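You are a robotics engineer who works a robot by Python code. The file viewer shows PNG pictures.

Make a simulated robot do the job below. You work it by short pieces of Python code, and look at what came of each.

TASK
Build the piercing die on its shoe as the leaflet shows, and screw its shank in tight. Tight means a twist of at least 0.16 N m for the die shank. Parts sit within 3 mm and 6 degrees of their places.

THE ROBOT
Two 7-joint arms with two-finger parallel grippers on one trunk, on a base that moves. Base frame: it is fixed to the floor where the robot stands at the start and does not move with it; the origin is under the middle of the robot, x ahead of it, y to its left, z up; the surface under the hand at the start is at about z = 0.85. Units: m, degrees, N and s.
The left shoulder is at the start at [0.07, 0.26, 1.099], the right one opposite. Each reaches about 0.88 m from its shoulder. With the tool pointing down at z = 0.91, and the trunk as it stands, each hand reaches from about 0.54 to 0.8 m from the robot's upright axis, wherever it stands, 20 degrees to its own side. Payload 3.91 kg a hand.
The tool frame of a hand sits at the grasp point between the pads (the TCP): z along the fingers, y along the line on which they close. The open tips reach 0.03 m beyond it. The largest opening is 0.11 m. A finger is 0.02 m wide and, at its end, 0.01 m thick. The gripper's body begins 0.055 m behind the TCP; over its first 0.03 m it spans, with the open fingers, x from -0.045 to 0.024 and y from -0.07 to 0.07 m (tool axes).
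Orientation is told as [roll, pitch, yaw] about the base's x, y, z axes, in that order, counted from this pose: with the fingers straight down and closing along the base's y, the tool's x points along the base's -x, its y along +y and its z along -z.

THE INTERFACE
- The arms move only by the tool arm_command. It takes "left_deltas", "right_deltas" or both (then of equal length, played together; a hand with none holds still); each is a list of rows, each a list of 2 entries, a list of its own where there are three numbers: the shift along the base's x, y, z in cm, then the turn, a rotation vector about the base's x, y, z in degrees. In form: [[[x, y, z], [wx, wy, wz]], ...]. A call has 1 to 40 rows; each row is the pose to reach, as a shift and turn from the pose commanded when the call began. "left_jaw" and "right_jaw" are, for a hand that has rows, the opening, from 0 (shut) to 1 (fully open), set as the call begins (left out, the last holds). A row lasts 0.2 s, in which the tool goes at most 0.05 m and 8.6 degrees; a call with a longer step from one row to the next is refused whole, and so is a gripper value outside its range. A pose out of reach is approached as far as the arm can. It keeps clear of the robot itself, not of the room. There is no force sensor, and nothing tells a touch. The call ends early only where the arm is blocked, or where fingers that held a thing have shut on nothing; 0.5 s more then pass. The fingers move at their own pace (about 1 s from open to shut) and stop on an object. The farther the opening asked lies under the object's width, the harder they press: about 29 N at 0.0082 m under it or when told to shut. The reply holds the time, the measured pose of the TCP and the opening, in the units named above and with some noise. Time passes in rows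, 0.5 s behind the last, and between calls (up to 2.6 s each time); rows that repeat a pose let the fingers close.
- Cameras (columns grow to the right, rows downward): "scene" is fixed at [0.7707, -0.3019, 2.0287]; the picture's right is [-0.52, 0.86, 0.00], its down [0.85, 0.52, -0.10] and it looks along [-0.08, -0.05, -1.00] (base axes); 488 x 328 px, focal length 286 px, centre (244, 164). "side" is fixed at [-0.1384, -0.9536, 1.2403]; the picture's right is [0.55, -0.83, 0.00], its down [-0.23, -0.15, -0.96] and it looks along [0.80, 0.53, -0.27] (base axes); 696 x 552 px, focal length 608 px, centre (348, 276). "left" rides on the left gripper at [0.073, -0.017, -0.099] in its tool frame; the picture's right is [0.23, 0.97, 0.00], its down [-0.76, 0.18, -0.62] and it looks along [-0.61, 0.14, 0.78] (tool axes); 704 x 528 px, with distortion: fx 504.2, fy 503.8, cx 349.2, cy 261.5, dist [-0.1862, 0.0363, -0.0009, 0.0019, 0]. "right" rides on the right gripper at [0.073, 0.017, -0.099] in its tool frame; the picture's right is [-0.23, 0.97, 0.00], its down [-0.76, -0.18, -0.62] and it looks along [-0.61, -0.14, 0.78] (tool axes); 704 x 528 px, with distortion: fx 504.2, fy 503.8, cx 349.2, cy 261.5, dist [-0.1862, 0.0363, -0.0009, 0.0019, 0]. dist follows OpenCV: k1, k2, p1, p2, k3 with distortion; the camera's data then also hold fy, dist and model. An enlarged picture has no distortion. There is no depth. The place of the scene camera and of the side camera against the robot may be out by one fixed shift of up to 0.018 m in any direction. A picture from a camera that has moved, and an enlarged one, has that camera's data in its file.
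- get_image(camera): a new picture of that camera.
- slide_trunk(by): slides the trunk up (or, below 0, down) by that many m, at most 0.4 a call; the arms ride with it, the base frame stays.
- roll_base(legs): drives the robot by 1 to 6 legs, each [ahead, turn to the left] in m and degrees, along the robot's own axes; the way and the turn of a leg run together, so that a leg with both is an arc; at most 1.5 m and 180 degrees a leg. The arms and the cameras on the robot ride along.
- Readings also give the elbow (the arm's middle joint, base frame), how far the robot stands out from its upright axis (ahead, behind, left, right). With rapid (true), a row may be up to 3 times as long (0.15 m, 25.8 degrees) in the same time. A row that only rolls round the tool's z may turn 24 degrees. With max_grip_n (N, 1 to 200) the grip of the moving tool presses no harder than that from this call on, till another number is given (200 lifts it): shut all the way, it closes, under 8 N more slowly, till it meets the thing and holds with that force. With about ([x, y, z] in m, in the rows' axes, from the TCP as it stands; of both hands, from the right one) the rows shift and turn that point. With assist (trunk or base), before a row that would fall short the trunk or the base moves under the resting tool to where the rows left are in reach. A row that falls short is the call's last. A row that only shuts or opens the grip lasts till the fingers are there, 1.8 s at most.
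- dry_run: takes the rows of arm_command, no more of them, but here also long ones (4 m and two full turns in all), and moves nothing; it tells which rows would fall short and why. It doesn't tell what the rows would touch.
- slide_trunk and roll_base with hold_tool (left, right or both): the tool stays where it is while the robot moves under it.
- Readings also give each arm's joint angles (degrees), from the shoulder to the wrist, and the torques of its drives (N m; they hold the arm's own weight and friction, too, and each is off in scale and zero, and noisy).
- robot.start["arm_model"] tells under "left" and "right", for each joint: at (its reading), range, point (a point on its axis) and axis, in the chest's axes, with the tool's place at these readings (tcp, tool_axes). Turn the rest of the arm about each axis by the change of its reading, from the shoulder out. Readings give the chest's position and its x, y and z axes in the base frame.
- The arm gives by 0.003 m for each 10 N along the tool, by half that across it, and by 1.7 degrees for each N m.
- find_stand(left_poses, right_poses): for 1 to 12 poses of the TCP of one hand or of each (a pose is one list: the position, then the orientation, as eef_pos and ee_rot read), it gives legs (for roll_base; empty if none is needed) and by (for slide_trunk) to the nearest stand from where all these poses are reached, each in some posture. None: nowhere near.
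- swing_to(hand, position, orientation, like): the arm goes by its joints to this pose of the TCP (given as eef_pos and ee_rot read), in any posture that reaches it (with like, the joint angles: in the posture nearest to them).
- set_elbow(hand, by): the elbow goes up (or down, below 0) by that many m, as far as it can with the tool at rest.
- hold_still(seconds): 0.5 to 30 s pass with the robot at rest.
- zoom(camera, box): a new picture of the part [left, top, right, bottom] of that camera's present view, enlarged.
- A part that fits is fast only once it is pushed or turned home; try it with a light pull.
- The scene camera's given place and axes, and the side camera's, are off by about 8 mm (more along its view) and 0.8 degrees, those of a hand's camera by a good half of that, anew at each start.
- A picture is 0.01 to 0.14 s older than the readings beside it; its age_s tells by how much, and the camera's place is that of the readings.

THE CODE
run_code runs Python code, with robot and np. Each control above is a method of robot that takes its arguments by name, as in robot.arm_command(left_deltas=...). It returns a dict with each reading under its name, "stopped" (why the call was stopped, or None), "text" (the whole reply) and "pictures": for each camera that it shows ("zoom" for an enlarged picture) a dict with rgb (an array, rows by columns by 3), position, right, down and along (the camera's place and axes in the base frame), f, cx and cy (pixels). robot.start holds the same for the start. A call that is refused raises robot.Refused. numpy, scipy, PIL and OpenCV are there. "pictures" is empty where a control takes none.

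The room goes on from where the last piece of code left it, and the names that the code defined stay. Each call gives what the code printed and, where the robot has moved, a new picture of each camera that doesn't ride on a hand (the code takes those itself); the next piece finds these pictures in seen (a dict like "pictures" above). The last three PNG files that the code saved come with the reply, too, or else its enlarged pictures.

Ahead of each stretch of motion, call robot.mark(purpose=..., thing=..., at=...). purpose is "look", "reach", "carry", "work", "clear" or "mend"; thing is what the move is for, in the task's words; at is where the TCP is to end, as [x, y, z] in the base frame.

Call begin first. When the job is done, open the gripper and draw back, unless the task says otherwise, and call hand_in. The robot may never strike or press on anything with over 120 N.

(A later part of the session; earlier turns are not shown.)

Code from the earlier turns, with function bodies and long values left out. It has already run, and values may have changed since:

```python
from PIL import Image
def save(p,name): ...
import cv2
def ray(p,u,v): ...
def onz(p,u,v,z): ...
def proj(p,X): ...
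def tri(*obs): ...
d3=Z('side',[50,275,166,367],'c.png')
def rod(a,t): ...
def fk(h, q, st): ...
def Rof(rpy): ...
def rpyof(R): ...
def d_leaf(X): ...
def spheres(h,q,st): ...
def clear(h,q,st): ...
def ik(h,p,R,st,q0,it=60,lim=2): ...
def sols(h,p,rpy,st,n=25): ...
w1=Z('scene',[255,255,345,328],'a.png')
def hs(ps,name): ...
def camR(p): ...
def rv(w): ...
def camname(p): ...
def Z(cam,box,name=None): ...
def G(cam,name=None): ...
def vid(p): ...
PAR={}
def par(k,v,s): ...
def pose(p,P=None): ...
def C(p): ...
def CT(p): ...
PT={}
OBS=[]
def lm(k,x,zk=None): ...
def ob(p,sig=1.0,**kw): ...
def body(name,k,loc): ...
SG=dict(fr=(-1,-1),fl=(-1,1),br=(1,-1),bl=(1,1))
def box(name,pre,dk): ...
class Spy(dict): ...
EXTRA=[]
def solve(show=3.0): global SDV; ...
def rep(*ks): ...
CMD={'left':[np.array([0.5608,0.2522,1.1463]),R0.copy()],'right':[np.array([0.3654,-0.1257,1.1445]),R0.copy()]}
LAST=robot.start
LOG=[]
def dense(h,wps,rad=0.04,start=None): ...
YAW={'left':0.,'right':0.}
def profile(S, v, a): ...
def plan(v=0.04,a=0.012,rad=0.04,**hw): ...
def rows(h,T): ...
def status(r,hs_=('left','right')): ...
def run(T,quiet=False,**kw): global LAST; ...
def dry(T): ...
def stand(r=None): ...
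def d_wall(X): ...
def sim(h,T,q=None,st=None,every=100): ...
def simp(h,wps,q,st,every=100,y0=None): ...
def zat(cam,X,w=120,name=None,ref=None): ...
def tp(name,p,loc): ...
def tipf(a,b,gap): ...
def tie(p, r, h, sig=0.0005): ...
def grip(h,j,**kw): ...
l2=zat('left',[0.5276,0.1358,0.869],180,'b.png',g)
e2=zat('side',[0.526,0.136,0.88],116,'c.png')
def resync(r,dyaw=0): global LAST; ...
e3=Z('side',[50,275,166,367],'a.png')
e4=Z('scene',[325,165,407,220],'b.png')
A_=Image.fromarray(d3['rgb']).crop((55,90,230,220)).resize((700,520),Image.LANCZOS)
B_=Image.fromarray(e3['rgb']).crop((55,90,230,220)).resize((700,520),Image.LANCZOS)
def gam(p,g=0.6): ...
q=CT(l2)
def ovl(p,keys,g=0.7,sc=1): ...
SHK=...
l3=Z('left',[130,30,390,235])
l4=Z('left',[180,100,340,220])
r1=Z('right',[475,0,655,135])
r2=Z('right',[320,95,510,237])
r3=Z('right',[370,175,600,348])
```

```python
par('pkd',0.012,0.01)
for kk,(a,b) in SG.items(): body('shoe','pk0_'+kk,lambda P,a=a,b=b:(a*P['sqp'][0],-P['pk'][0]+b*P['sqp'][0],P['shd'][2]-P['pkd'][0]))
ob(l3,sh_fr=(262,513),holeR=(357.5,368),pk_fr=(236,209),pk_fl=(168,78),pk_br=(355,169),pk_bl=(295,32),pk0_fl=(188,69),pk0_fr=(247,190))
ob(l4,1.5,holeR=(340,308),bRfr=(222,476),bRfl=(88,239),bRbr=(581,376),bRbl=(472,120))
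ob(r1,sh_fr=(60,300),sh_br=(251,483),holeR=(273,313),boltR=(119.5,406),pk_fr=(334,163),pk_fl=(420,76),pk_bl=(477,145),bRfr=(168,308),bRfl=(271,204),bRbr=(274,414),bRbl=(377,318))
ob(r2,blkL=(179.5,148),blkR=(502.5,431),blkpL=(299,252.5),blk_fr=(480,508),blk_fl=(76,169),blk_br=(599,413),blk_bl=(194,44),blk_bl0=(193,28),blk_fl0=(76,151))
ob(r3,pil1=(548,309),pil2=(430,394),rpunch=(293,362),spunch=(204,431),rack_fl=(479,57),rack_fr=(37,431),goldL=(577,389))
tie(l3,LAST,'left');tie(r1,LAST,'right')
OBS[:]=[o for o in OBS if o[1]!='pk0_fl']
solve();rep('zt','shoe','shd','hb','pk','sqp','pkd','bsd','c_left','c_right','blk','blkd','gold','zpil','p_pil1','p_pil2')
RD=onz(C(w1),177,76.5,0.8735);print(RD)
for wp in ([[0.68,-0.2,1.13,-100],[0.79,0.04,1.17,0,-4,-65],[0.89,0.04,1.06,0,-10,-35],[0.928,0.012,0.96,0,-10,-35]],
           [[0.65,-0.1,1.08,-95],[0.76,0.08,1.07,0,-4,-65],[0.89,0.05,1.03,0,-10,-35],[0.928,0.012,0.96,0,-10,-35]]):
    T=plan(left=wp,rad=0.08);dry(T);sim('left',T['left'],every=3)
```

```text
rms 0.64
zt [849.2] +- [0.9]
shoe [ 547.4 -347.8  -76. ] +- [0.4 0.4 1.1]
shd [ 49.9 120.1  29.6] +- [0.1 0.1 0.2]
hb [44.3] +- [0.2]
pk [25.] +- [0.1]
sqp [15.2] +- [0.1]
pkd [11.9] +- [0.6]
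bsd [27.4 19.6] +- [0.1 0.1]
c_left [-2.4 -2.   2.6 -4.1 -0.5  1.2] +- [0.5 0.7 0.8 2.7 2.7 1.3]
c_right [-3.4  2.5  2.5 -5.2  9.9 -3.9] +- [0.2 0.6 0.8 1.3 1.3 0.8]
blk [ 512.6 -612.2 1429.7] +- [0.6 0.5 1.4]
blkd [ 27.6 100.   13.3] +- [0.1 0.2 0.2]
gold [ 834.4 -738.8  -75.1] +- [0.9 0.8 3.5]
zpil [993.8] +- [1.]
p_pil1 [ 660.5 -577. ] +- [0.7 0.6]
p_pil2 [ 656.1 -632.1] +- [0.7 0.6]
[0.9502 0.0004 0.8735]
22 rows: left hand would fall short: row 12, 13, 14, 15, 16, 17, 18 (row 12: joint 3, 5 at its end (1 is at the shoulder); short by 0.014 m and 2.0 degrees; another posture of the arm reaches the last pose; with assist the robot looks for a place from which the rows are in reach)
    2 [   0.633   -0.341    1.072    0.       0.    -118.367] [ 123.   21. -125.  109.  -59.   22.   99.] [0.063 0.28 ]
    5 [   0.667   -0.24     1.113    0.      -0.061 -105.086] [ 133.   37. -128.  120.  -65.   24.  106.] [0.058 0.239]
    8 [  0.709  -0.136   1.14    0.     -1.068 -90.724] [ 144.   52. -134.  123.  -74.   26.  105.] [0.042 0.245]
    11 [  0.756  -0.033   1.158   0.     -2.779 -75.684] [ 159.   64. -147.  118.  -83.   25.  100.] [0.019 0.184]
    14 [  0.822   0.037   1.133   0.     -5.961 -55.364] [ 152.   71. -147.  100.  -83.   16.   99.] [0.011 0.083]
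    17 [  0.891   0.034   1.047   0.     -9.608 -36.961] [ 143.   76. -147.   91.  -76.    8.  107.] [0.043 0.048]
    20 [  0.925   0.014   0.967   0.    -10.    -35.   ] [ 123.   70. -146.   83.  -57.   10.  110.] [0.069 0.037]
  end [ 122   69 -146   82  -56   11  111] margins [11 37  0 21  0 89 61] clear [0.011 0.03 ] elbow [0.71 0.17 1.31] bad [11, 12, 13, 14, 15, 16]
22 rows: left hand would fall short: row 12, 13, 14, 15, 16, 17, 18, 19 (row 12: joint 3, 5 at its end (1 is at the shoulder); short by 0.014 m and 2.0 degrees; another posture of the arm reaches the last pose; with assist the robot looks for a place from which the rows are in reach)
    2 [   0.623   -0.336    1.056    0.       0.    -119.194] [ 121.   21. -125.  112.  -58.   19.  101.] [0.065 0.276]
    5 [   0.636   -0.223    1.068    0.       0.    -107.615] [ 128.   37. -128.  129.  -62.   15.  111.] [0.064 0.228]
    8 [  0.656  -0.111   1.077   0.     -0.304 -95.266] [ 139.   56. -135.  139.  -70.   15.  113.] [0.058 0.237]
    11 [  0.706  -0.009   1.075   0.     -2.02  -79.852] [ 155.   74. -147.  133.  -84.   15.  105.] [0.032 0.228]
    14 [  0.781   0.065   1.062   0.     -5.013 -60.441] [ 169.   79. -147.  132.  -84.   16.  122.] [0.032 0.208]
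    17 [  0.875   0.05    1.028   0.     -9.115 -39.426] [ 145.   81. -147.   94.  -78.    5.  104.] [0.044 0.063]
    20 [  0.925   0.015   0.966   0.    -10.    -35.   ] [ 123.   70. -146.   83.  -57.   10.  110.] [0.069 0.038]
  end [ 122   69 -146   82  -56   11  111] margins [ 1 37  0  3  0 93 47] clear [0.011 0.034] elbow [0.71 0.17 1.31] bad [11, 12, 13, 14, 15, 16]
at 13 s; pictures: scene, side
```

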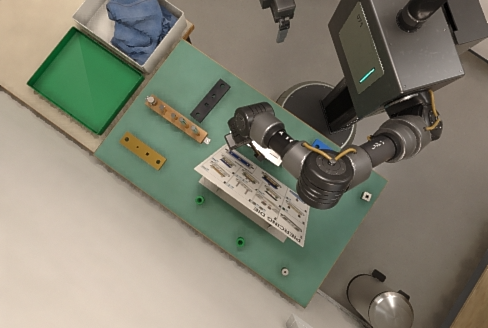

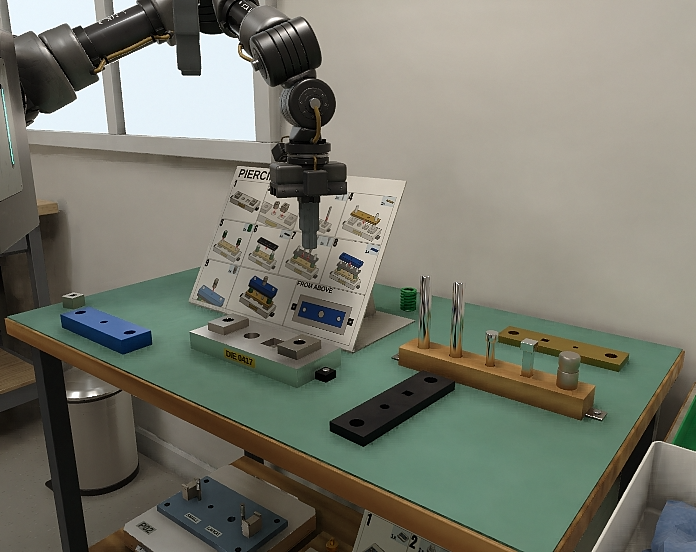

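```python
for wp in ([[0.63,-0.1,0.98,-95],[0.73,0.07,0.96,0,-4,-65],[0.88,0.05,0.96,0,-10,-35],[0.936,0.01,0.945,0,-10,-35]],
           [[0.65,-0.1,1.0,-105],[0.75,0.06,0.97,0,-4,-85],[0.88,0.05,0.96,0,-10,-45],[0.936,0.01,0.945,0,-10,-35]]):
    T=plan(left=wp,rad=0.08);dry(T);sim('left',T['left'],every=3)
    st=stand();st[3]=1.32;TT=T['left'].copy();sim('left',TT,st=st)
```

```text
21 rows: every row is in reach
    2 [   0.619   -0.335    1.036    0.       0.    -119.113] [ 119.   21. -126.  113.  -57.   16.  102.] [0.058 0.272]
    5 [   0.624   -0.22     1.009    0.       0.    -107.373] [ 120.   36. -130.  131.  -58.    5.  113.] [0.045 0.217]
    8 [  0.638  -0.107   0.984   0.     -0.361 -94.563] [ 123.   54. -139.  140.  -62.   -4.  116.] [0.028 0.207]
    11 [  0.688  -0.002   0.968   0.     -2.312 -77.66 ] [ 137.   82. -147.  135.  -76.   -4.  105.] [0.017 0.244]
    14 [  0.774   0.06    0.96    0.     -5.778 -56.31 ] [ 116.   93. -119.  114.  -82.   -4.   98.] [0.042 0.162]
    17 [  0.886   0.041   0.956   0.     -9.709 -36.457] [ 112.   81. -123.   90.  -69.    0.  105.] [0.062 0.073]
    20 [  0.936   0.01    0.945   0.    -10.    -35.   ] [ 106.   71. -124.   77.  -62.    7.  105.] [0.069 0.039]
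  end [ 106   71 -124   77  -62    7  105] margins [33 37  0  4  0 93 55] clear [0.005 0.039] elbow [0.71 0.17 1.27] bad []
  end [ 105   65 -145   75  -41   12  113] margins [ 45  36   0   9  17 100  59] clear [0.004 0.039] elbow [0.73 0.14 1.34] bad []
22 rows: left hand would fall short: row 14, 15 (row 14: joint 3, 5 at its end (1 is at the shoulder); short by 0.032 m and 6.0 degrees; another posture of the arm reaches the last pose; with assist the robot looks for a place from which the rows are in reach)
    2 [   0.623   -0.335    1.04     0.       0.    -121.112] [ 120.   21. -126.  112.  -57.   17.   99.] [0.058 0.272]
    5 [   0.636   -0.221    1.021    0.       0.    -113.293] [ 122.   36. -131.  129.  -59.    8.  105.] [0.042 0.218]
    8 [   0.656   -0.108    1.001    0.      -0.365 -104.743] [ 127.   56. -140.  138.  -63.    1.  102.] [0.021 0.214]
    11 [  0.709  -0.006   0.982   0.     -2.344 -93.275] [ 139.   80. -147.  130.  -77.    0.   86.] [-0.002  0.223]
    14 [  0.786   0.056   0.967   0.     -5.664 -73.847] [ 105.   91. -109.  110.  -81.   -0.   78.] [0.052 0.147]
    17 [  0.859   0.05    0.961   0.     -8.918 -51.701] [ 103.   86. -110.   95.  -74.    0.   91.] [0.046 0.086]
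    20 [  0.93    0.015   0.947   0.    -10.    -36.157] [  99.   74. -112.   78.  -67.    3.  102.] [0.068 0.046]
  end [  98   73 -112   76  -67    4  102] margins [27 37  0  6  0 93 67] clear [-0.009  0.039] elbow [0.71 0.17 1.26] bad []
  end [ 104   66 -144   75  -42   12  113] margins [ 44  36   0  11  17 101  59] clear [-0.009  0.039] elbow [0.73 0.14 1.34] bad []
at 13 s; pictures: scene, side
```

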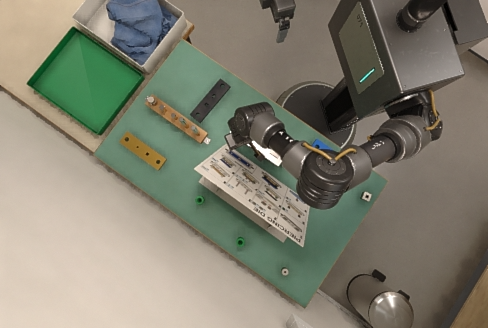

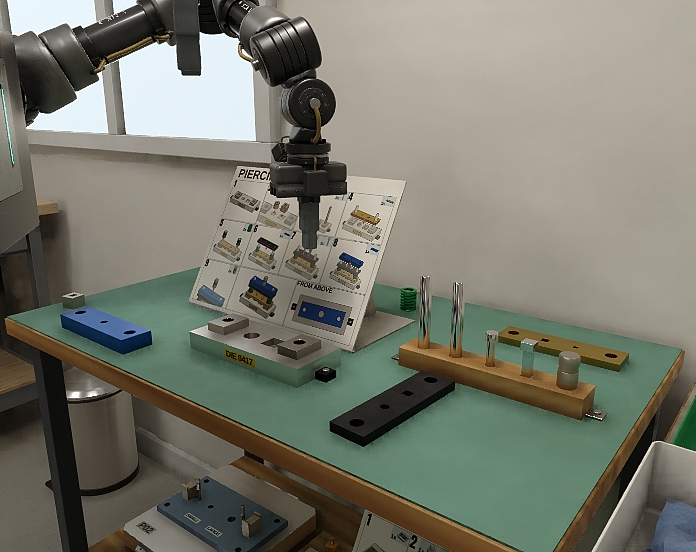

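```python
def chk(r):
    if r.get('stopped'):raise RuntimeError(r['stopped'])
robot.mark(purpose='reach',thing='round die button',at=[0.946,0.003,0.893])
r=robot.slide_trunk(by=0.09);resync(r);chk(r)
wp=[[0.625,-0.1,1.07,-90],[0.725,0.085,1.05,0,-4,-62],[0.87,0.05,1.0,0,-10,-35],[0.936,0.01,0.945,0,-10,-35]]
T=plan(left=wp,rad=0.08);dry(T);sim('left',T['left'],every=3)
```

```text
left t 14.3 [0.617, -0.3919, 1.1416] [0.0, -0.1, -125.1] err mm [0. 0. 0.] gap 0.0 
   q [119.0, 13.3, -125.5, 100.9, -57.2, 22.7, 93.3] tq [21.81, 1.71, 3.97, -1.73, -0.38, -0.06, -0.18] chest [0.139, -0.1293, 1.341]
right t 14.3 [0.3194, -0.4718, 1.3909] [0.0, 0.0, -43.2] err mm [0. 0. 0.] gap 0.11 
   q [140.4, 21.2, -89.6, 116.2, -84.3, 50.3, -172.0] tq [12.33, -1.45, 5.54, -6.85, -0.07, 0.07, -0.08] chest [0.139, -0.1293, 1.341]
base [0.1365, -0.1267, -43.4] [0.588, 0.284, 0.393, 0.425] {'left': np.float64(-125.10000000000001), 'right': np.float64(-43.2)}
22 rows: left hand would fall short: row 13 (row 13: joint 5 at its end (1 is at the shoulder); short by 0.009 m and 1.0 degrees; another posture of the arm reaches the last pose; with assist the robot looks for a place from which the rows are in reach)
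    2 [   0.619   -0.334    1.127    0.       0.    -118.176] [ 119.   21. -126.  112.  -57.   16.  103.] [0.104 0.273]
    5 [   0.622   -0.221    1.1      0.       0.    -104.6  ] [ 120.   35. -130.  130.  -58.    5.  117.] [0.092 0.219]
    8 [  0.632  -0.109   1.074   0.     -0.317 -90.601] [ 122.   53. -138.  141.  -62.   -4.  121.] [0.077 0.206]
    11 [  0.677  -0.003   1.06    0.     -2.095 -75.335] [ 136.   81. -147.  137.  -76.   -4.  110.] [0.059 0.25 ]
    14 [  0.758   0.07    1.038   0.     -5.351 -56.269] [ 89.  95. -97. 117. -77.  -5.  99.] [0.083 0.171]
    17 [  0.863   0.048   0.998   0.     -9.33  -38.017] [  85.   84. -102.   93.  -64.   -4.  104.] [0.039 0.08 ]
    20 [  0.93    0.013   0.95    0.    -10.    -35.   ] [  80.   70. -105.   72.  -56.    2.  101.] [0.067 0.045]
  end [  79   69 -105   69  -55    3  101] margins [34 37  0  3  0 93 50] clear [0.035 0.039] elbow [0.72 0.15 1.3 ] bad []
at 14 s; pictures: scene, side
```

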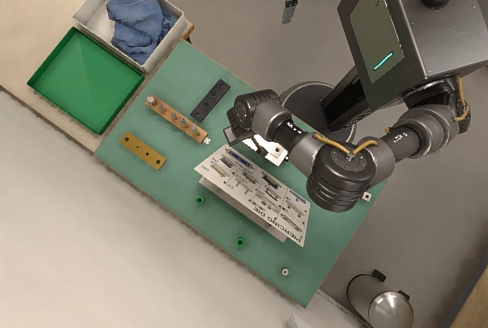

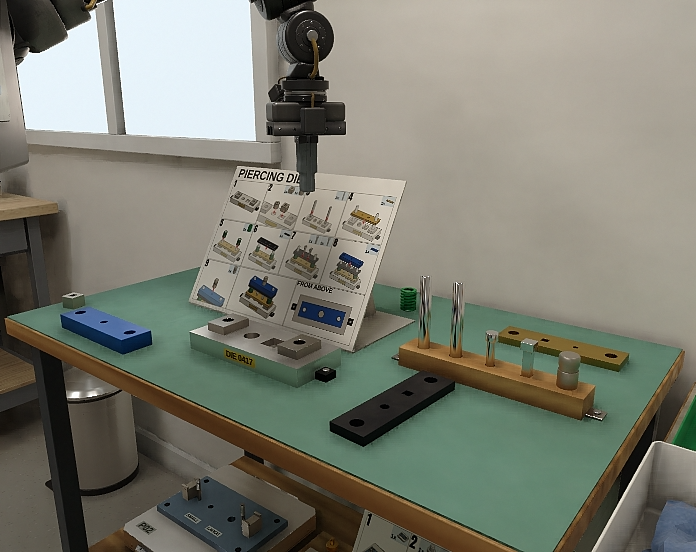

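```python
wp=[[0.66,-0.1,1.07,0,-6,-80],[0.76,0.08,1.02,0,-10,-50],[0.88,0.06,0.98,0,-10,-35],[0.936,0.01,0.945,0,-10,-35]]
T=plan(left=wp,rad=0.08,v=0.035);dry(T);sim('left',T['left'],every=3)
```

```text
23 rows: every row is in reach
    2 [   0.626   -0.334    1.127    0.      -1.191 -116.147] [ 119.   22. -126.  112.  -57.   16.  103.] [0.098 0.269]
    5 [   0.64    -0.235    1.103    0.      -3.235 -100.787] [ 120.   38. -130.  127.  -57.    6.  116.] [0.077 0.213]
    8 [  0.657  -0.136   1.079   0.     -5.279 -85.424] [ 122.   55. -137.  136.  -60.   -3.  121.] [0.057 0.207]
    11 [  0.693  -0.042   1.054   0.     -7.292 -70.31 ] [ 129.   77. -143.  134.  -67.   -7.  115.] [0.024 0.242]
    14 [  0.745   0.043   1.028   0.     -9.202 -55.397] [ 137.   97. -142.  122.  -79.  -10.  103.] [0.059 0.185]
    17 [  0.834   0.067   0.995   0.    -10.    -40.781] [ 126.   88. -146.  100.  -61.   -5.  103.] [0.046 0.109]
    20 [  0.917   0.027   0.957   0.    -10.    -35.   ] [ 106.   69. -146.   80.  -40.    9.  113.] [0.07 0.05]
  end [ 100   64 -145   73  -37   12  114] margins [33 37  0  7  5 93 51] clear [0.024 0.039] elbow [0.73 0.13 1.35] bad []
at 14 s; pictures: scene, side
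```

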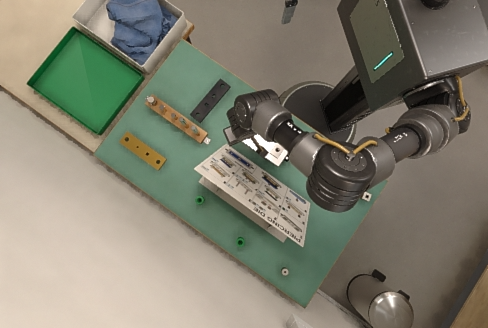

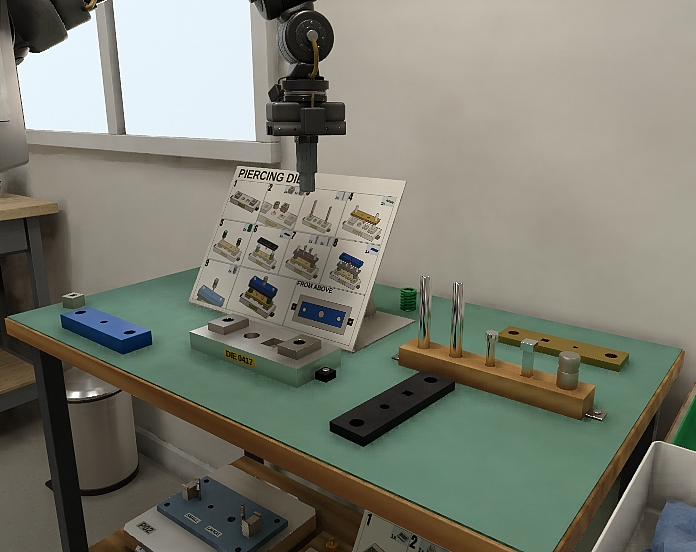

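```python
def okrun(T,**kw):
    t=robot.dry_run(**{h+'_deltas':rows(h,x) for h,x in T.items()})['text']
    if 'every row is in reach' not in t: raise RuntimeError(t)
    return run(T,**kw)
wp=[[0.648,-0.1,1.07,0,-6,-80],[0.752,0.085,1.025,0,-10,-50],[0.88,0.06,0.98,0,-10,-35],[0.938,0.009,0.94,0,-10,-35]]
T=plan(left=wp,rad=0.08,v=0.035);sim('left',T['left'])
r=okrun(T,left_jaw=0.45)
g=G('left','a.png');l5=zat('left',RD-[0,0,0.008],150,'b.png',g);print(proj(C(l5),RD))
```

```text
end [  99   63 -145   72  -36   13  114] margins [32 37  0  5  1 93 49] clear [0.036 0.037] elbow [0.73 0.12 1.35] bad []
left t 19.5 [0.9374, 0.0103, 0.9393] [0.0, -10.0, -35.4] err mm [-0.6  1.3 -0.7] gap 0.0494 
   q [89.6, 66.8, -124.7, 70.1, -46.8, 8.5, 106.2] tq [14.25, 1.05, 3.93, -0.69, 0.33, -0.22, -0.07] chest [0.1387, -0.1294, 1.3414]
[[349.9108 327.529 ]]
at 20 s; pictures: scene, side, a.png, b.png
```

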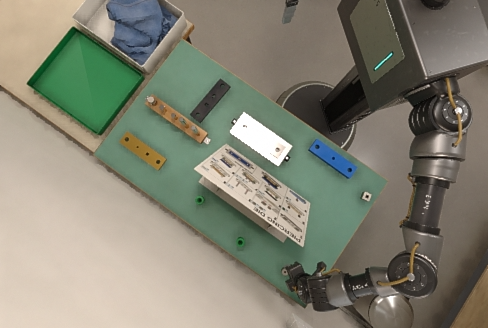

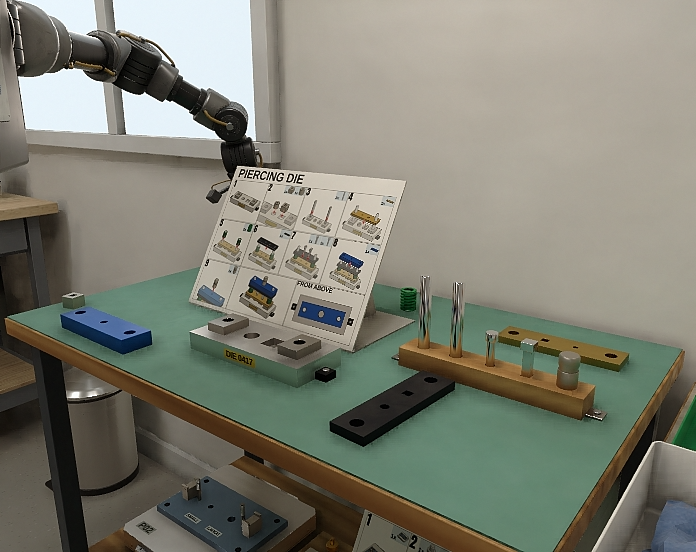

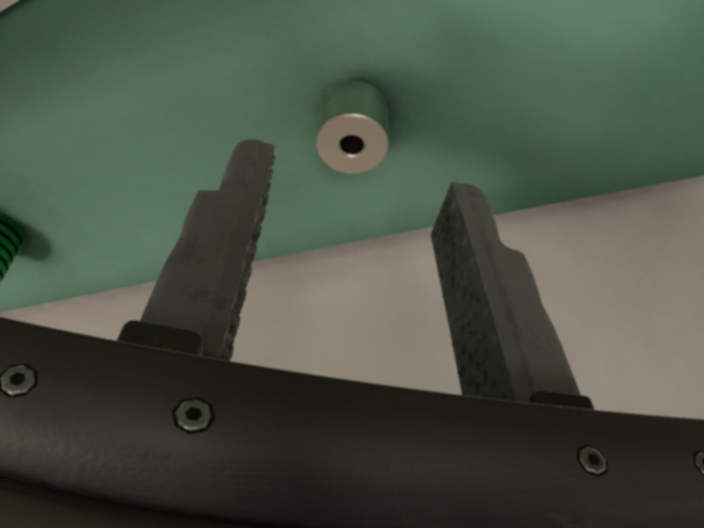

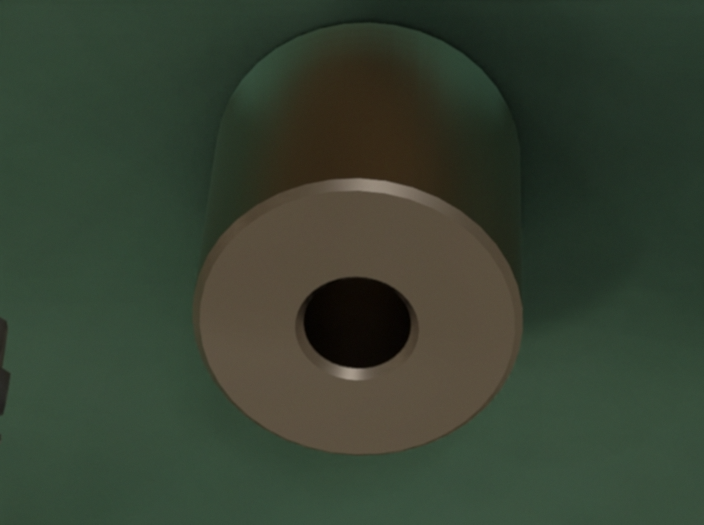

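```python
def circ(c,r,ax=(0,0,1),n=72):
    ax=np.array(ax,float);ax/=np.linalg.norm(ax);u=np.cross([0,1,0],ax);u/=np.linalg.norm(u);v=np.cross(ax,u);t=np.linspace(0,2*np.pi,n,endpoint=False)[:,None]
    return np.array(c)+r*(np.cos(t)*u+np.sin(t)*v)
def seg(*P,n=20,close=False):
    P=list(P)+([P[0]] if close else []);return np.vstack([np.linspace(a,b,n) for a,b in zip(P[:-1],P[1:])])
def draw(q,curves,g=0.7,sc=2,im=None,col=(255,0,0)):
    if im is None: im=cv2.resize(gam(q,g),None,fx=sc,fy=sc,interpolation=cv2.INTER_CUBIC)
    for X in curves:
        for u,v in proj(q,X):
            if abs(u)<3000 and abs(v)<3000: cv2.circle(im,(int((u*sc)*16),int((v*sc)*16)),16,col,-1,cv2.LINE_AA,4)
    return im
def sv(im,n):Image.fromarray(im).save(n)
def grip(h,j,n=5,**kw):
    t=np.r_[CMD[h][0],rpyof(CMD[h][1])];t[5]=YAW[h]
    return run({h:np.repeat(t[None],n,0)},**{h+'_jaw':j},**kw)
par('rd',[0.95,0,0],np.array([0.1,0.1,1e-6]));body('rd','rd',lambda P:(0,0,P['sqd'][2]))
ob(l5,2,rd=(357,326));ob(w1,rd=(177,76.5));tie(l5,r,'left');solve();rep('rd','zt');RD=PT['rd'](PAR);print(onz(C(l5),357,326,RD[2]),pose(l5)[2][0])
sv(draw(C(l5),[circ(RD-[0,0,0.0006],0.012),circ(RD,0.0045),circ(RD-[0,0,0.0232],0.012)]),'c.png')
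zt=PAR['zt'][0];Rr=Rof([0,-10,-35]);tgt=np.r_[RD[:2],zt+0.0193]-Rr[:,2]*0.0246;print(tgt)
tgt=tgt-np.array([-0.0003,0.0007,-0.0004])
r=run(plan(left=[np.r_[tgt,0,-10,-35]],a=0.008))
r=grip('left',0)
g=G('left','a.png');l6=zat('left',RD-[0,0,0.008],180,'b.png',g)
```

```text
rms 0.65
rd [950.3   0.7   0. ] +- [0.5 0.4 0. ]
zt [849.2] +- [0.9]
[0.9503 0.0007 0.873 ] [0.9371 0.0106 0.9406]
[0.9468 0.0031 0.8927]
left t 21.0 [0.9466, 0.0031, 0.8938] [0.0, -10.0, -35.4] err mm [-0.5  0.7  0.7] gap 0.0494 
   q [80.6, 61.7, -123.5, 61.4, -40.2, 11.8, 106.5] tq [15.74, 3.39, 3.24, -1.16, 0.3, -0.24, -0.15] chest [0.1385, -0.1295, 1.3414]
left t 22.5 [0.9466, 0.004, 0.8939] [0.0, -10.0, -35.4] err mm [-0.5  1.6  0.8] gap 0.0249 
   q [80.7, 61.7, -123.4, 61.6, -40.4, 11.6, 106.5] tq [15.42, 3.24, 2.86, -1.13, 0.15, -0.11, -0.14] chest [0.1384, -0.1294, 1.3414]
at 23 s; pictures: scene, side, c.png, a.png, b.png
```

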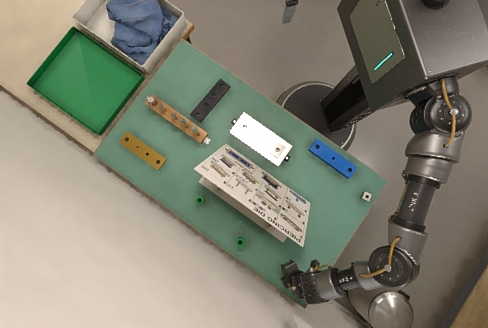

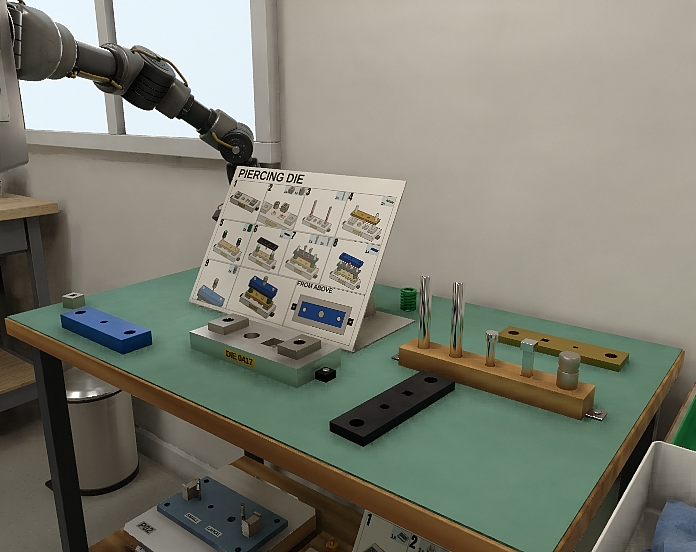

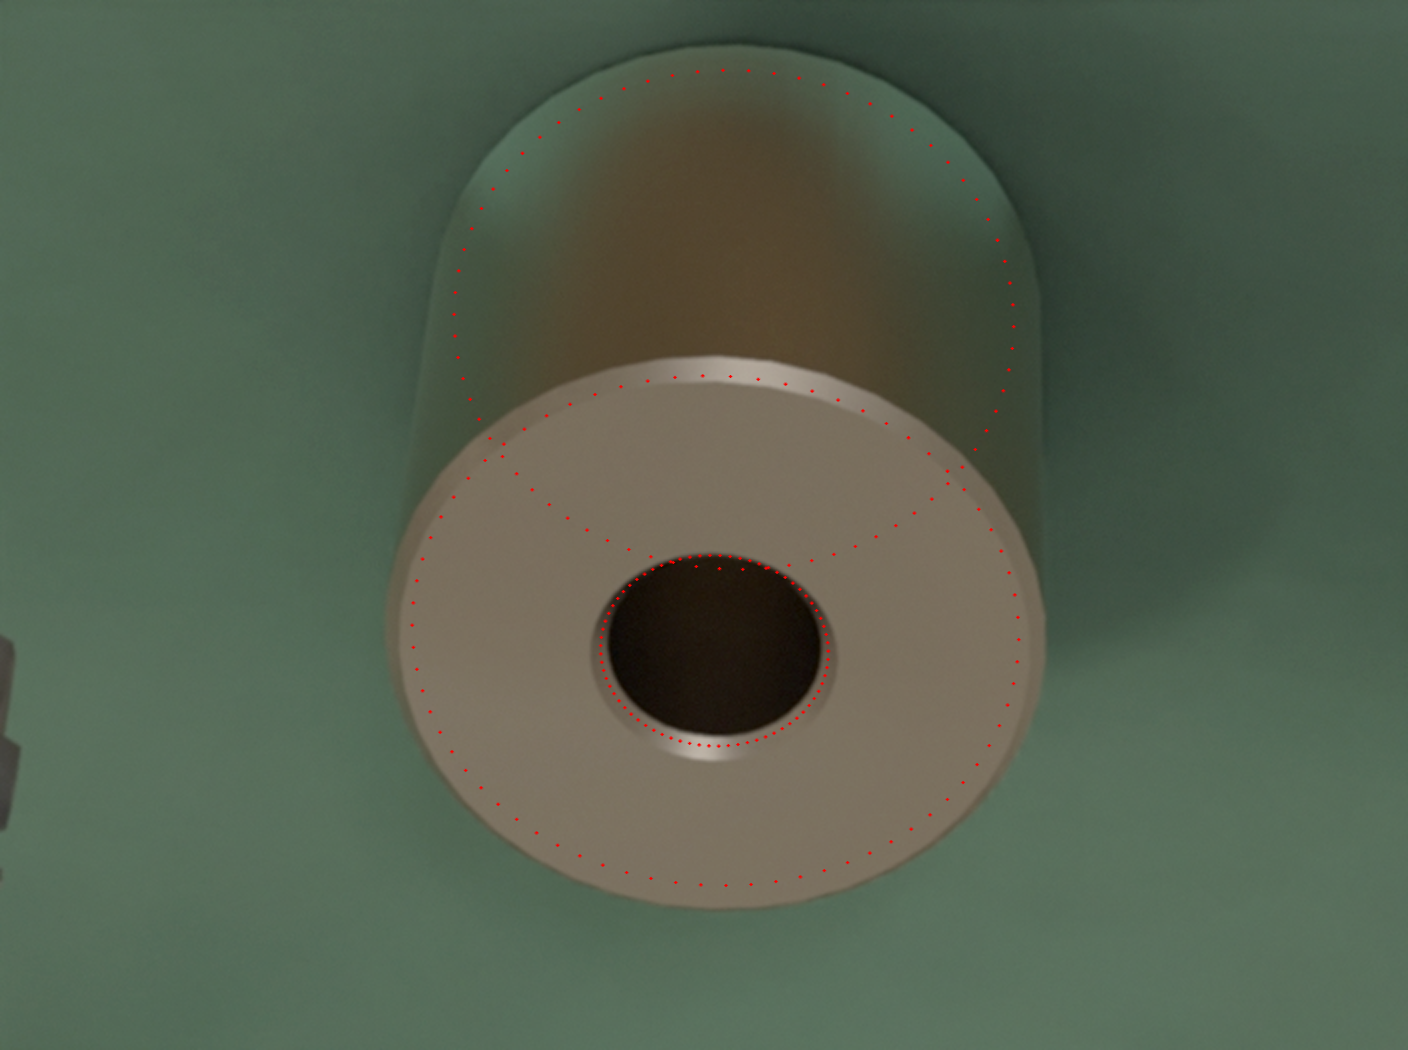

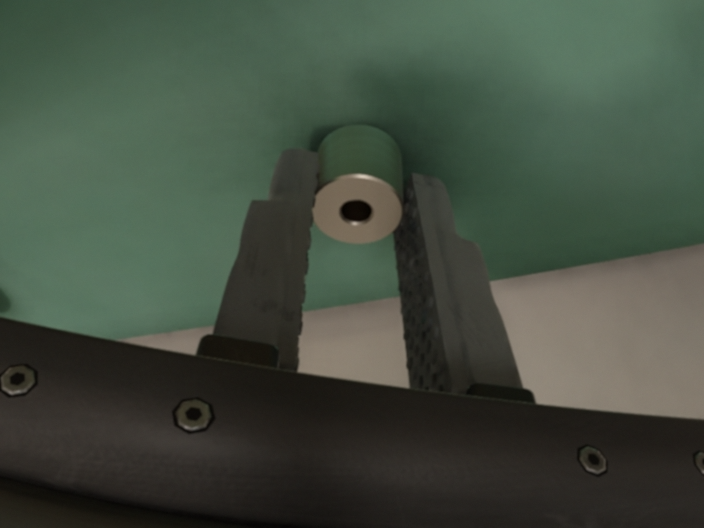

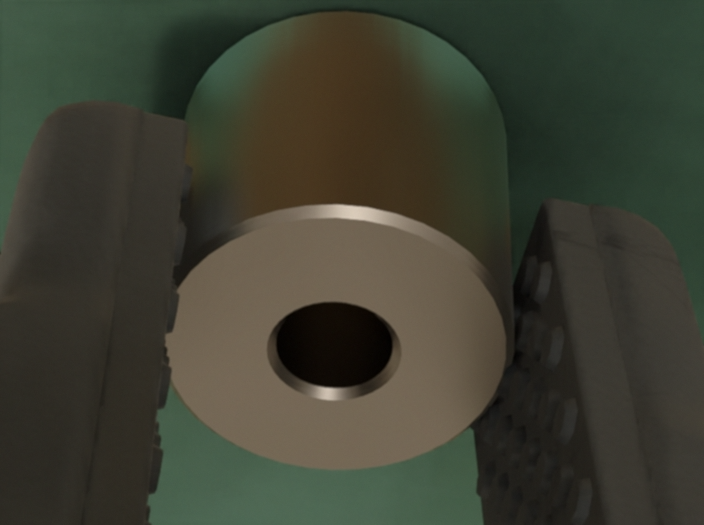

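```python
tie(l6,r,'left');solve()
t,R=pose(l6)[2];top=onz(C(l6),334,350,RD[2]);print(top,t,rpyof(R));INtop=R.T@(top-t);INax=R.T@[0,0,1];print(INtop,INax)
PKL=PT['pkL'](PAR);print(PKL)
Rp=Rof([0,-10,-94]);hov=PKL+[0,0,0.024+0.022]-Rp@INtop
robot.mark(purpose='carry',thing='round die button',at=(hov-[0,0,0.034]).round(4).tolist())
wp=[[0.943,0.006,0.945,0,-10,-35],[0.88,0.06,0.98,0,-10,-35],[0.752,0.085,1.025,0,-10,-50],[0.645,-0.1,1.06,0,-10,-78],[hov[0]+0.005,hov[1]+0.01,1.0,0,-10,-94],np.r_[hov,0,-10,-94]]
T=plan(left=wp,rad=[0.03,0.08,0.08,0.08,0.04],v=0.035,a=0.008);sim('left',T['left'])
r=okrun(T)
g=G('left','a.png');l7=Z('left',[250,60,470,250]);k7=zat('side',PKL+[0,0,0.02],116)
t,R=pose(l7)[2]
sv(draw(C(l7),[circ(PKL,0.0135),circ(t+R@INtop,0.0125),circ(t+R@INtop,0.0049),circ(t+R@(INtop-0.0233*INax),0.013)]),'b.png')
sv(draw(C(k7),[circ(PKL,0.0135),circ(t+R@INtop,0.0125),circ(t+R@(INtop-0.0233*INax),0.013)]),'c.png')
```

```text
rms 0.65
[0.951  0.0001 0.873 ] [0.9462 0.0035 0.8945] [ -0.0664 -10.0221 -35.3472]
[-0.002   0.      0.0222] [-0.174  -0.0011 -0.9847]
[ 0.5493 -0.3228  0.8788]
  end [  86   25 -115  117  -59  -22  126] margins [63 48 24  3 10 93 38] clear [0.034 0.029] elbow [ 0.72 -0.13  1.3 ] bad []
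left t 28.1 [0.5487, -0.3153, 0.9474] [-0.1, -9.8, -93.9] err mm [-1.   1.7  1.1] gap 0.0249 
   q [83.4, 25.9, -111.7, 117.4, -62.2, -22.5, 126.3] tq [19.42, 1.0, 4.41, 1.64, 0.16, -0.28, -0.13] chest [0.1373, -0.1295, 1.3426]
at 28 s; pictures: scene, side, a.png, b.png, c.png
```

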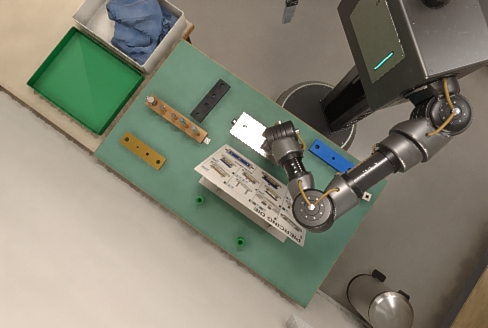

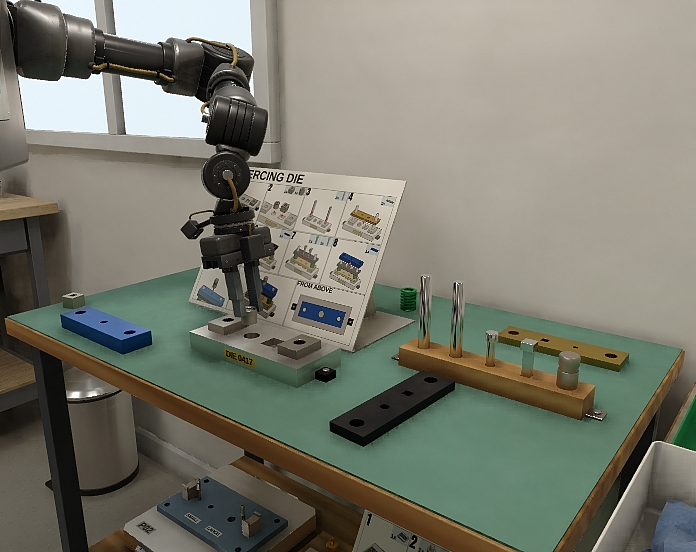

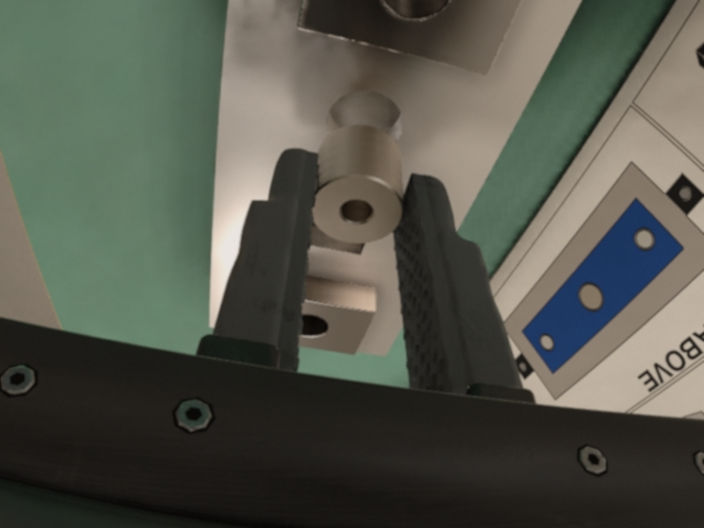

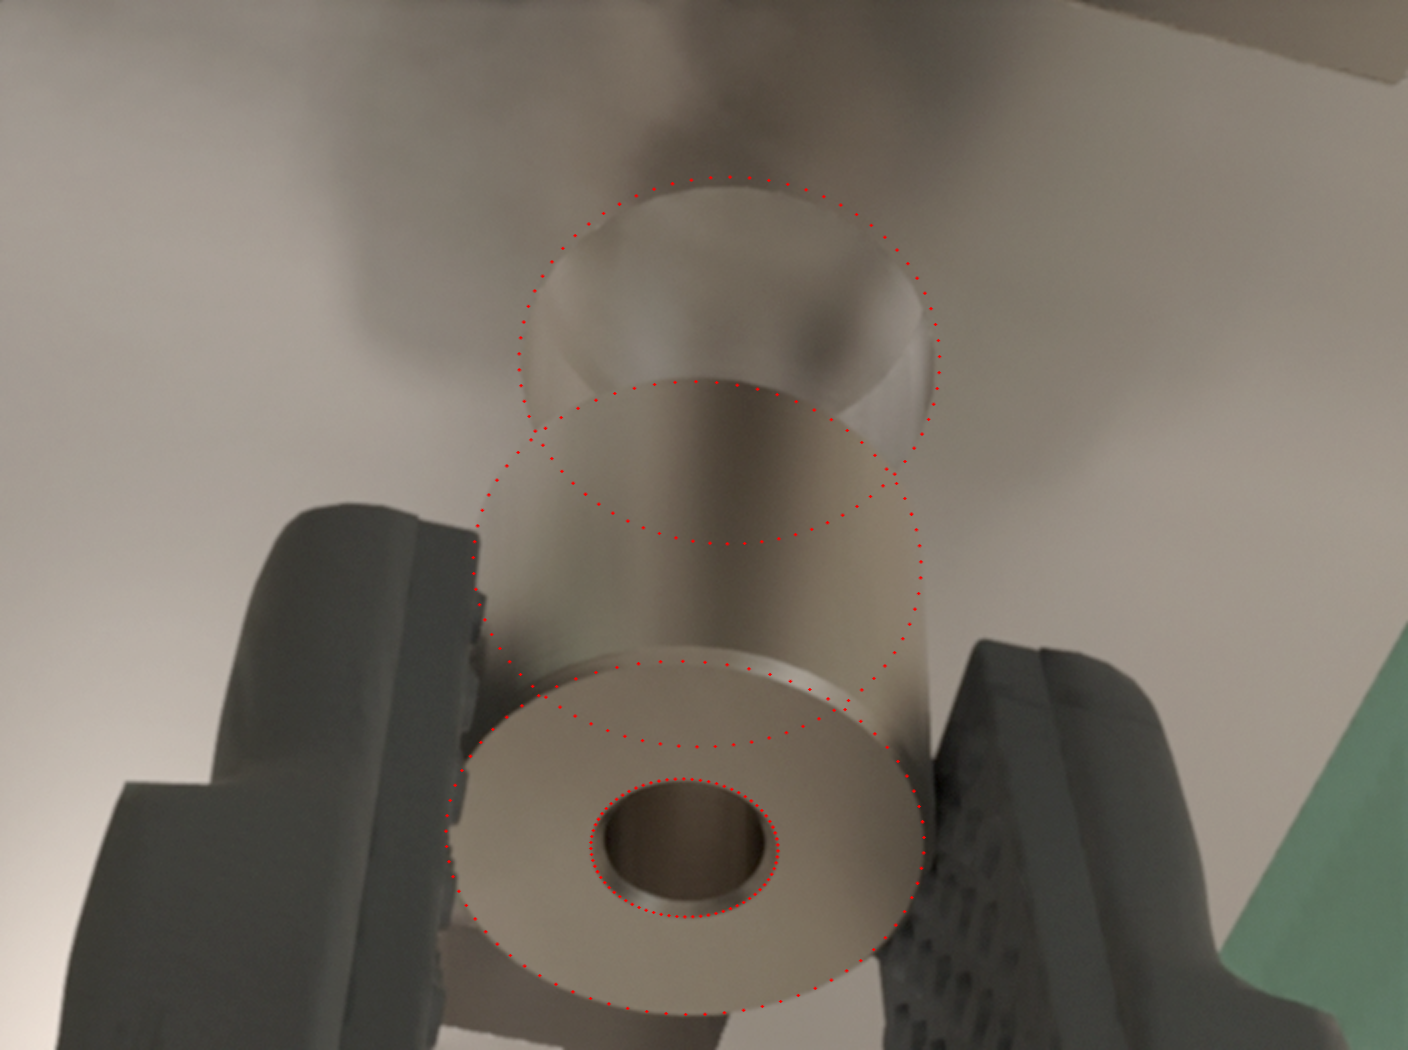

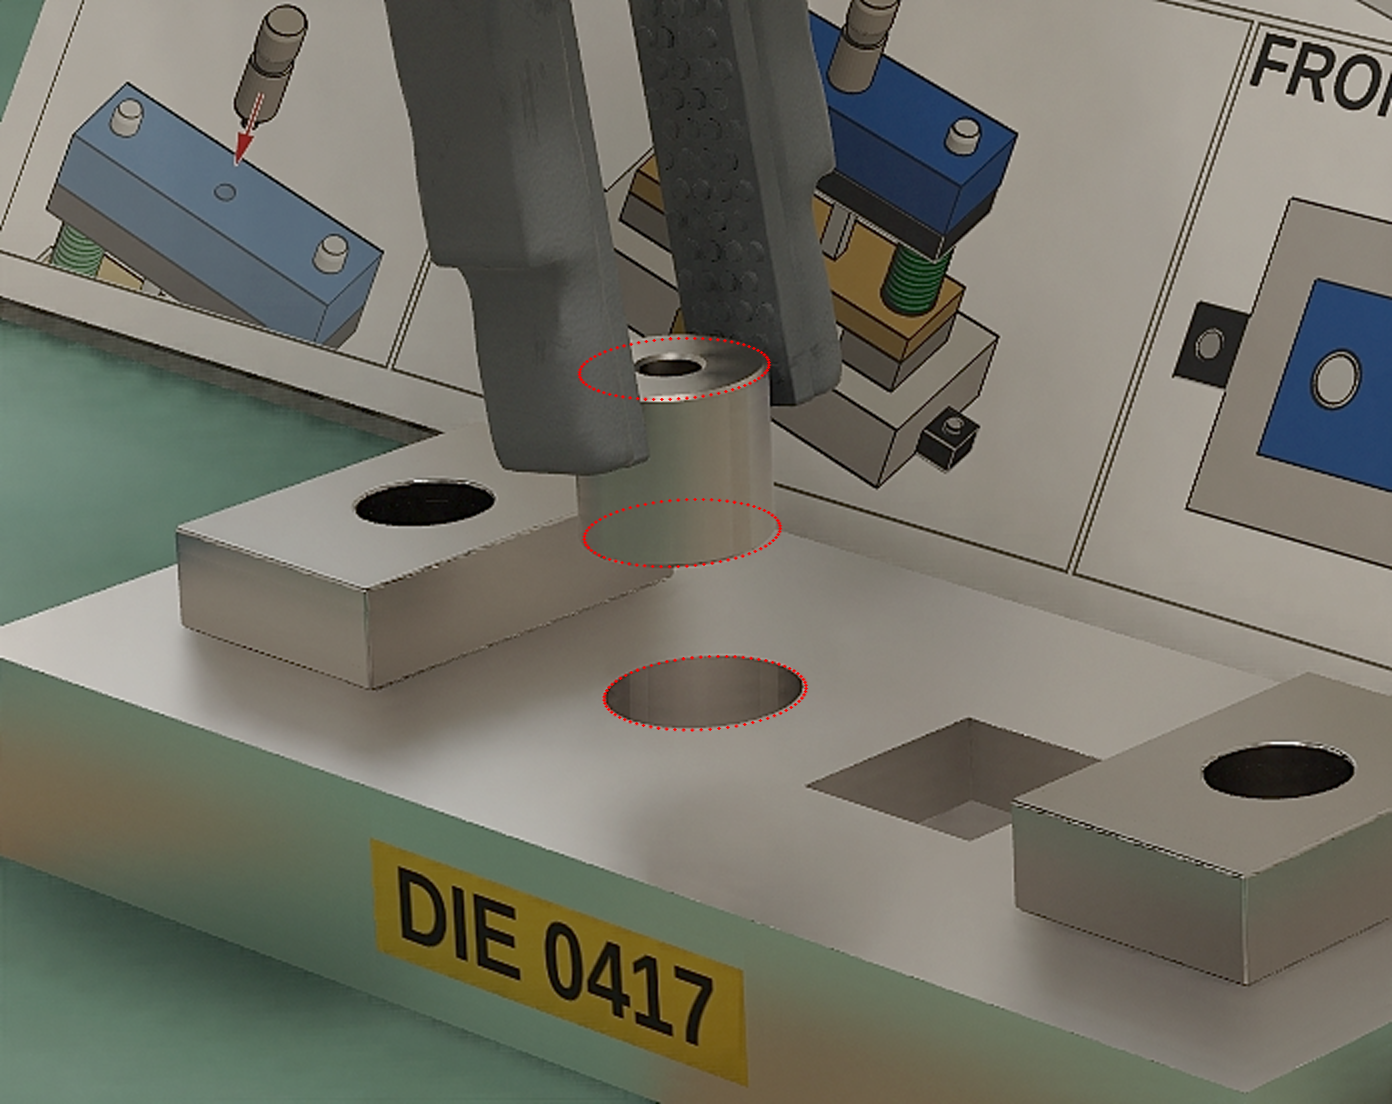

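```python
from scipy import ndimage as ndi
def projP(p,P,X):
    t,R,_=pose(p,P);c=(X-t)@R;return np.stack([p['cx']+p['f']*c[:,0]/c[:,2],p['cy']+p['f']*c[:,1]/c[:,2]],1)
def edge(p,fn,rad=8,sig=0.7,thr=1.0,name='',keep=None,add=True,pol=0):
    ob(p);X=fn(PAR);U=projP(p,PAR,X);Tn=np.gradient(U,axis=0);Tn/=np.linalg.norm(Tn,axis=1)[:,None];N=np.stack([-Tn[:,1],Tn[:,0]],1)
    H,W=p['rgb'].shape[:2];ok=(U[:,0]>4)&(U[:,0]<W-4)&(U[:,1]>4)&(U[:,1]<H-4)
    if keep: ok&=keep(U[:,0],U[:,1])
    idx=np.where(ok)[0]
    if len(idx)<4:return
    U,N,Tn=U[idx],N[idx],Tn[idx]
    if '_f' not in p:p['_f']=255*(p['rgb']/255.)**0.7
    s=np.arange(-2*rad-4,2*rad+4.01,0.25);tt=np.arange(-2,2.1,1)
    S=U[:,None,None]+s[None,:,None,None]*N[:,None,None]+tt[None,None,:,None]*Tn[:,None,None]-0.5
    pr=np.stack([ndi.map_coordinates(p['_f'][...,c],[S[...,1],S[...,0]],order=1,mode='nearest').mean(2) for c in range(3)],-1)
    gd=ndi.gaussian_filter1d(pr,3.5,axis=1,order=1)*4;gm=np.linalg.norm(gd,axis=-1)/1.73
    if pol: gm=gm*(np.sign(gd.sum(-1))==pol)
    sat=np.sqrt(gm);n=len(idx);straight=np.abs(N@N[0]).min()>0.999
    a=np.arange(-rad,rad+.01,0.75)
    if straight: B=np.stack([np.ones(n),np.linspace(-1,1,n)],1);Gd=np.array(np.meshgrid(a,np.arange(-3,3.1,0.75))).reshape(2,-1).T
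    else: B=np.c_[N,np.ones(n)];Gd=np.array(np.meshgrid(a,a,np.arange(-2.25,2.3,0.75))).reshape(3,-1).T
    O=Gd@B.T;I=np.clip(np.round((O-s[0])*4).astype(int),0,len(s)-1);o=O[sat[np.arange(n),I].sum(1).argmax()]
    off=np.full(n,np.nan)
    for i in range(n):
        j=int(round((o[i]-s[0])*4));lo,hi=max(j-7,0),min(j+8,len(s));k=lo+gm[i,lo:hi].argmax()
        if lo<k<hi-1 and gm[i,k]>thr:off[i]=s[k]
    gd_=~np.isnan(off)
    if gd_.sum()<4:print(name,'none');return
    M=(U+off[:,None]*N)[gd_];Ng=N[gd_];ii=idx[gd_];sg=sig*np.sqrt(max(1,len(ii)/(2 if straight else 5)))
    p.setdefault('_m',[]).append(M)
    f=lambda P:((projP(p,P,fn(P)[ii])-M)*Ng).sum(1)/sg
    f.name=name;f.sg=sg;f.p=p;f.fn=fn
    if add:EXTRA.append(f)
    return f
def eres(*ps):
    print([(f.name,len(f(PAR)),round(float(np.sqrt(np.mean(f(PAR)**2))*f.sg),1)) for f in EXTRA if any(getattr(f,'p',None) is p for p in ps)])
def eshow(p,extra=(),sc=1.5,g=0.7):
    im=cv2.resize(gam(p,g),None,fx=sc,fy=sc,interpolation=cv2.INTER_CUBIC)
    for M in p.get('_m',[]):
        for u,v in M:cv2.circle(im,(int((u*sc-.5)*16),int((v*sc-.5)*16)),14,(0,255,255),-1,cv2.LINE_AA,4)
    for X in [f.fn(PAR) for f in EXTRA if getattr(f,'p',None) is p]+list(extra):
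        for u,v in projP(p,PAR,X):
            if abs(u)<3000 and abs(v)<3000:cv2.circle(im,(int((u*sc-.5)*16),int((v*sc-.5)*16)),8,(255,0,0),-1,cv2.LINE_AA,4)
    return im
def drop(p,*names):
    EXTRA[:]=[f for f in EXTRA if not(getattr(f,'p',None) is p and (not names or f.name in names))]
    if not names:p['_m']=[]
def BW(name,P,L):
    b=P[name];c,s=np.cos(b[2]),np.sin(b[2]);L=np.atleast_2d(L)
    return np.stack([b[0]+c*L[:,0]-s*L[:,1],b[1]+s*L[:,0]+c*L[:,1],P['zt'][0]+L[:,2]],1)
def arc(c,r,a0=0,a1=360,n=60):
    t=np.radians(np.linspace(a0,a1,n));return np.array(c)+r*np.stack([np.cos(t),np.sin(t),0*t],1)
def side_(c,hx,hy,k,n=30):
    a,b=dict(f=((-1,-1),(-1,1)),b=((1,-1),(1,1)),r=((-1,-1),(1,-1)),l=((-1,1),(1,1)))[k]
    A=np.array([a[0]*hx,a[1]*hy,0]);B=np.array([b[0]*hx,b[1]*hy,0]);return np.array(c)+np.linspace(A+0.04*(B-A),B-0.04*(B-A),n)
par('rpk',0.0132,0.001)
SE={}
for k in'fbrl':
    SE['sh'+k]=lambda P,k=k:BW('shoe',P,side_((0,0,P['shd'][2]),P['shd'][0],P['shd'][1],k,100))
    SE['pk'+k]=lambda P,k=k:BW('shoe',P,side_((0,-P['pk'][0],P['shd'][2]),P['sqp'][0],P['sqp'][0],k))
    for n_,s in(('L',1),('R',-1)):SE['b'+n_+k]=lambda P,k=k,s=s:BW('shoe',P,side_((0,s*P['hp'][0],P['hb'][0]),P['bsd'][0],P['bsd'][1],k))
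SE['rpk']=lambda P:BW('shoe',P,arc((0,P['pk'][0],P['shd'][2]),P['rpk'][0]))
HELD={}
def held(name,o,Rin,sp,sr):
    PAR.pop(name,None);par(name,np.zeros(6),np.r_[sp,sr]);HELD[name]=(np.array(o),Rin)
def hpose(name,p,P=None):
    P=P or PAR;t,R=pose(p,P)[2];o,Rin=HELD[name];e=P[name];return t+R@(o+e[:3]),R@rv(e[3:])@Rin
def HW(name,p,P,L):
    t,R=hpose(name,p,P);return t+np.atleast_2d(L)@R.T
held('hrd',INtop,pose(l6)[2][1].T@rod([0,0,1],np.radians(59)),[.0005,.0002,.0005],[.002,.005,1e-5])
par('rrd',[0.0125,0.0049,0.013],0.0003)
l8=Z('left',[195,0,600,380]);l9=Z('left',[285,0,535,150])
for k in('shf','shr','pkf','pkl','rpk'):edge(k7,SE[k],3,name=k)
edge(k7,SE['pkb'],3,name='pkb',keep=lambda u,v:u<545)
edge(l7,SE['rpk'],6,name='rpk',keep=lambda u,v:v<210)
edge(l8,SE['shf'],6,name='shf',keep=lambda u,v:v<450);edge(l8,SE['shb'],6,name='shb',keep=lambda u,v:v<330)
edge(l9,SE['bLr'],6,name='bLr',sig=2);edge(l9,SE['rpk'],6,name='rpk',keep=lambda u,v:v<400)
edge(l7,lambda P:HW('hrd',l7,P,arc((0,0,0),P['rrd'][0])),3,name='top');edge(l7,lambda P:HW('hrd',l7,P,arc((0,0,0),P['rrd'][1])),3,name='in')
edge(l7,lambda P:HW('hrd',l7,P,arc((0,0,-0.0233),P['rrd'][2],30,160)),4,name='bot')
edge(k7,lambda P:HW('hrd',l7,P,arc((0,0,-0.0233),P['rrd'][2],150,300)),4,name='bot')
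def sil(p,fo,rr,z0,z1,sgn,n=30):
    def f(P):
        t,R=fo(P);a=R[:,2];c=pose(p,P)[0]-t;c=c-(c@a)*a;d=np.linalg.norm(c);c/=d;r_=rr(P);w=np.cross(a,c)*sgn
        return t+r_*(r_/d*c+np.sqrt(1-(r_/d)**2)*w)+np.linspace(z0,z1,n)[:,None]*a
    return f
edge(k7,sil(k7,lambda P:hpose('hrd',l7,P),lambda P:P['rrd'][2],-0.022,-0.002,1),4,name='sr')
tie(l7,r,'left');solve();eres(l7,l8,l9,k7);rep('shoe','hrd','rrd','rpk','sqp','c_left',vid(l7))
t,R=hpose('hrd',l7);print('bottom-pocket',(t-0.0238*R[:,2]-PT['pkL'](PAR))*1000,np.degrees(R[:2,2]))
hs([eshow(l7,sc=1),eshow(l8,sc=1)],'a.png');sv(eshow(l9,sc=1),'b.png');sv(eshow(k7,sc=2)[300:900,500:1150],'c.png')
```

```text
rms 0.41
[('shf', 99, 0.3), ('shr', 23, 0.5), ('pkf', 30, 0.2), ('pkl', 30, 0.4), ('rpk', 60, 0.1), ('pkb', 22, 0.2), ('rpk', 30, 0.3), ('shf', 77, 0.3), ('shb', 45, 0.5), ('bLr', 30, 0.8), ('rpk', 22, 0.4), ('top', 53, 0.4), ('in', 59, 0.2), ('bot', 51, 0.3), ('bot', 54, 0.6), ('sr', 26, 0.6)]
shoe [ 547.5 -347.8  -75.7] +- [0.3 0.3 1. ]
hrd [ 0.3 -0.  -0.1 -0.3  4.4  0. ] +- [0.2 0.1 0.4 1.8 4.  0. ]
rrd [12.4  4.8 13.1] +- [0.1 0.  0.1]
rpk [13.2] +- [0.1]
sqp [15.2] +- [0.1]
c_left [-2.3 -2.6  3.3 -5.9 -1.5  0.6] +- [0.3 0.4 0.4 2.1 1.9 1.2]
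v_0.5368_-0.2261_1.0315 [ 0.3  0.3 -0.2  0.6  0.7 -0.2] +- [0.3 0.3 0.3 0.8 0.8 0.8]
bottom-pocket [-1.6419  1.8742 22.6997] [-0.1011 -0.4063]
at 28 s; pictures: a.png, b.png, c.png
```

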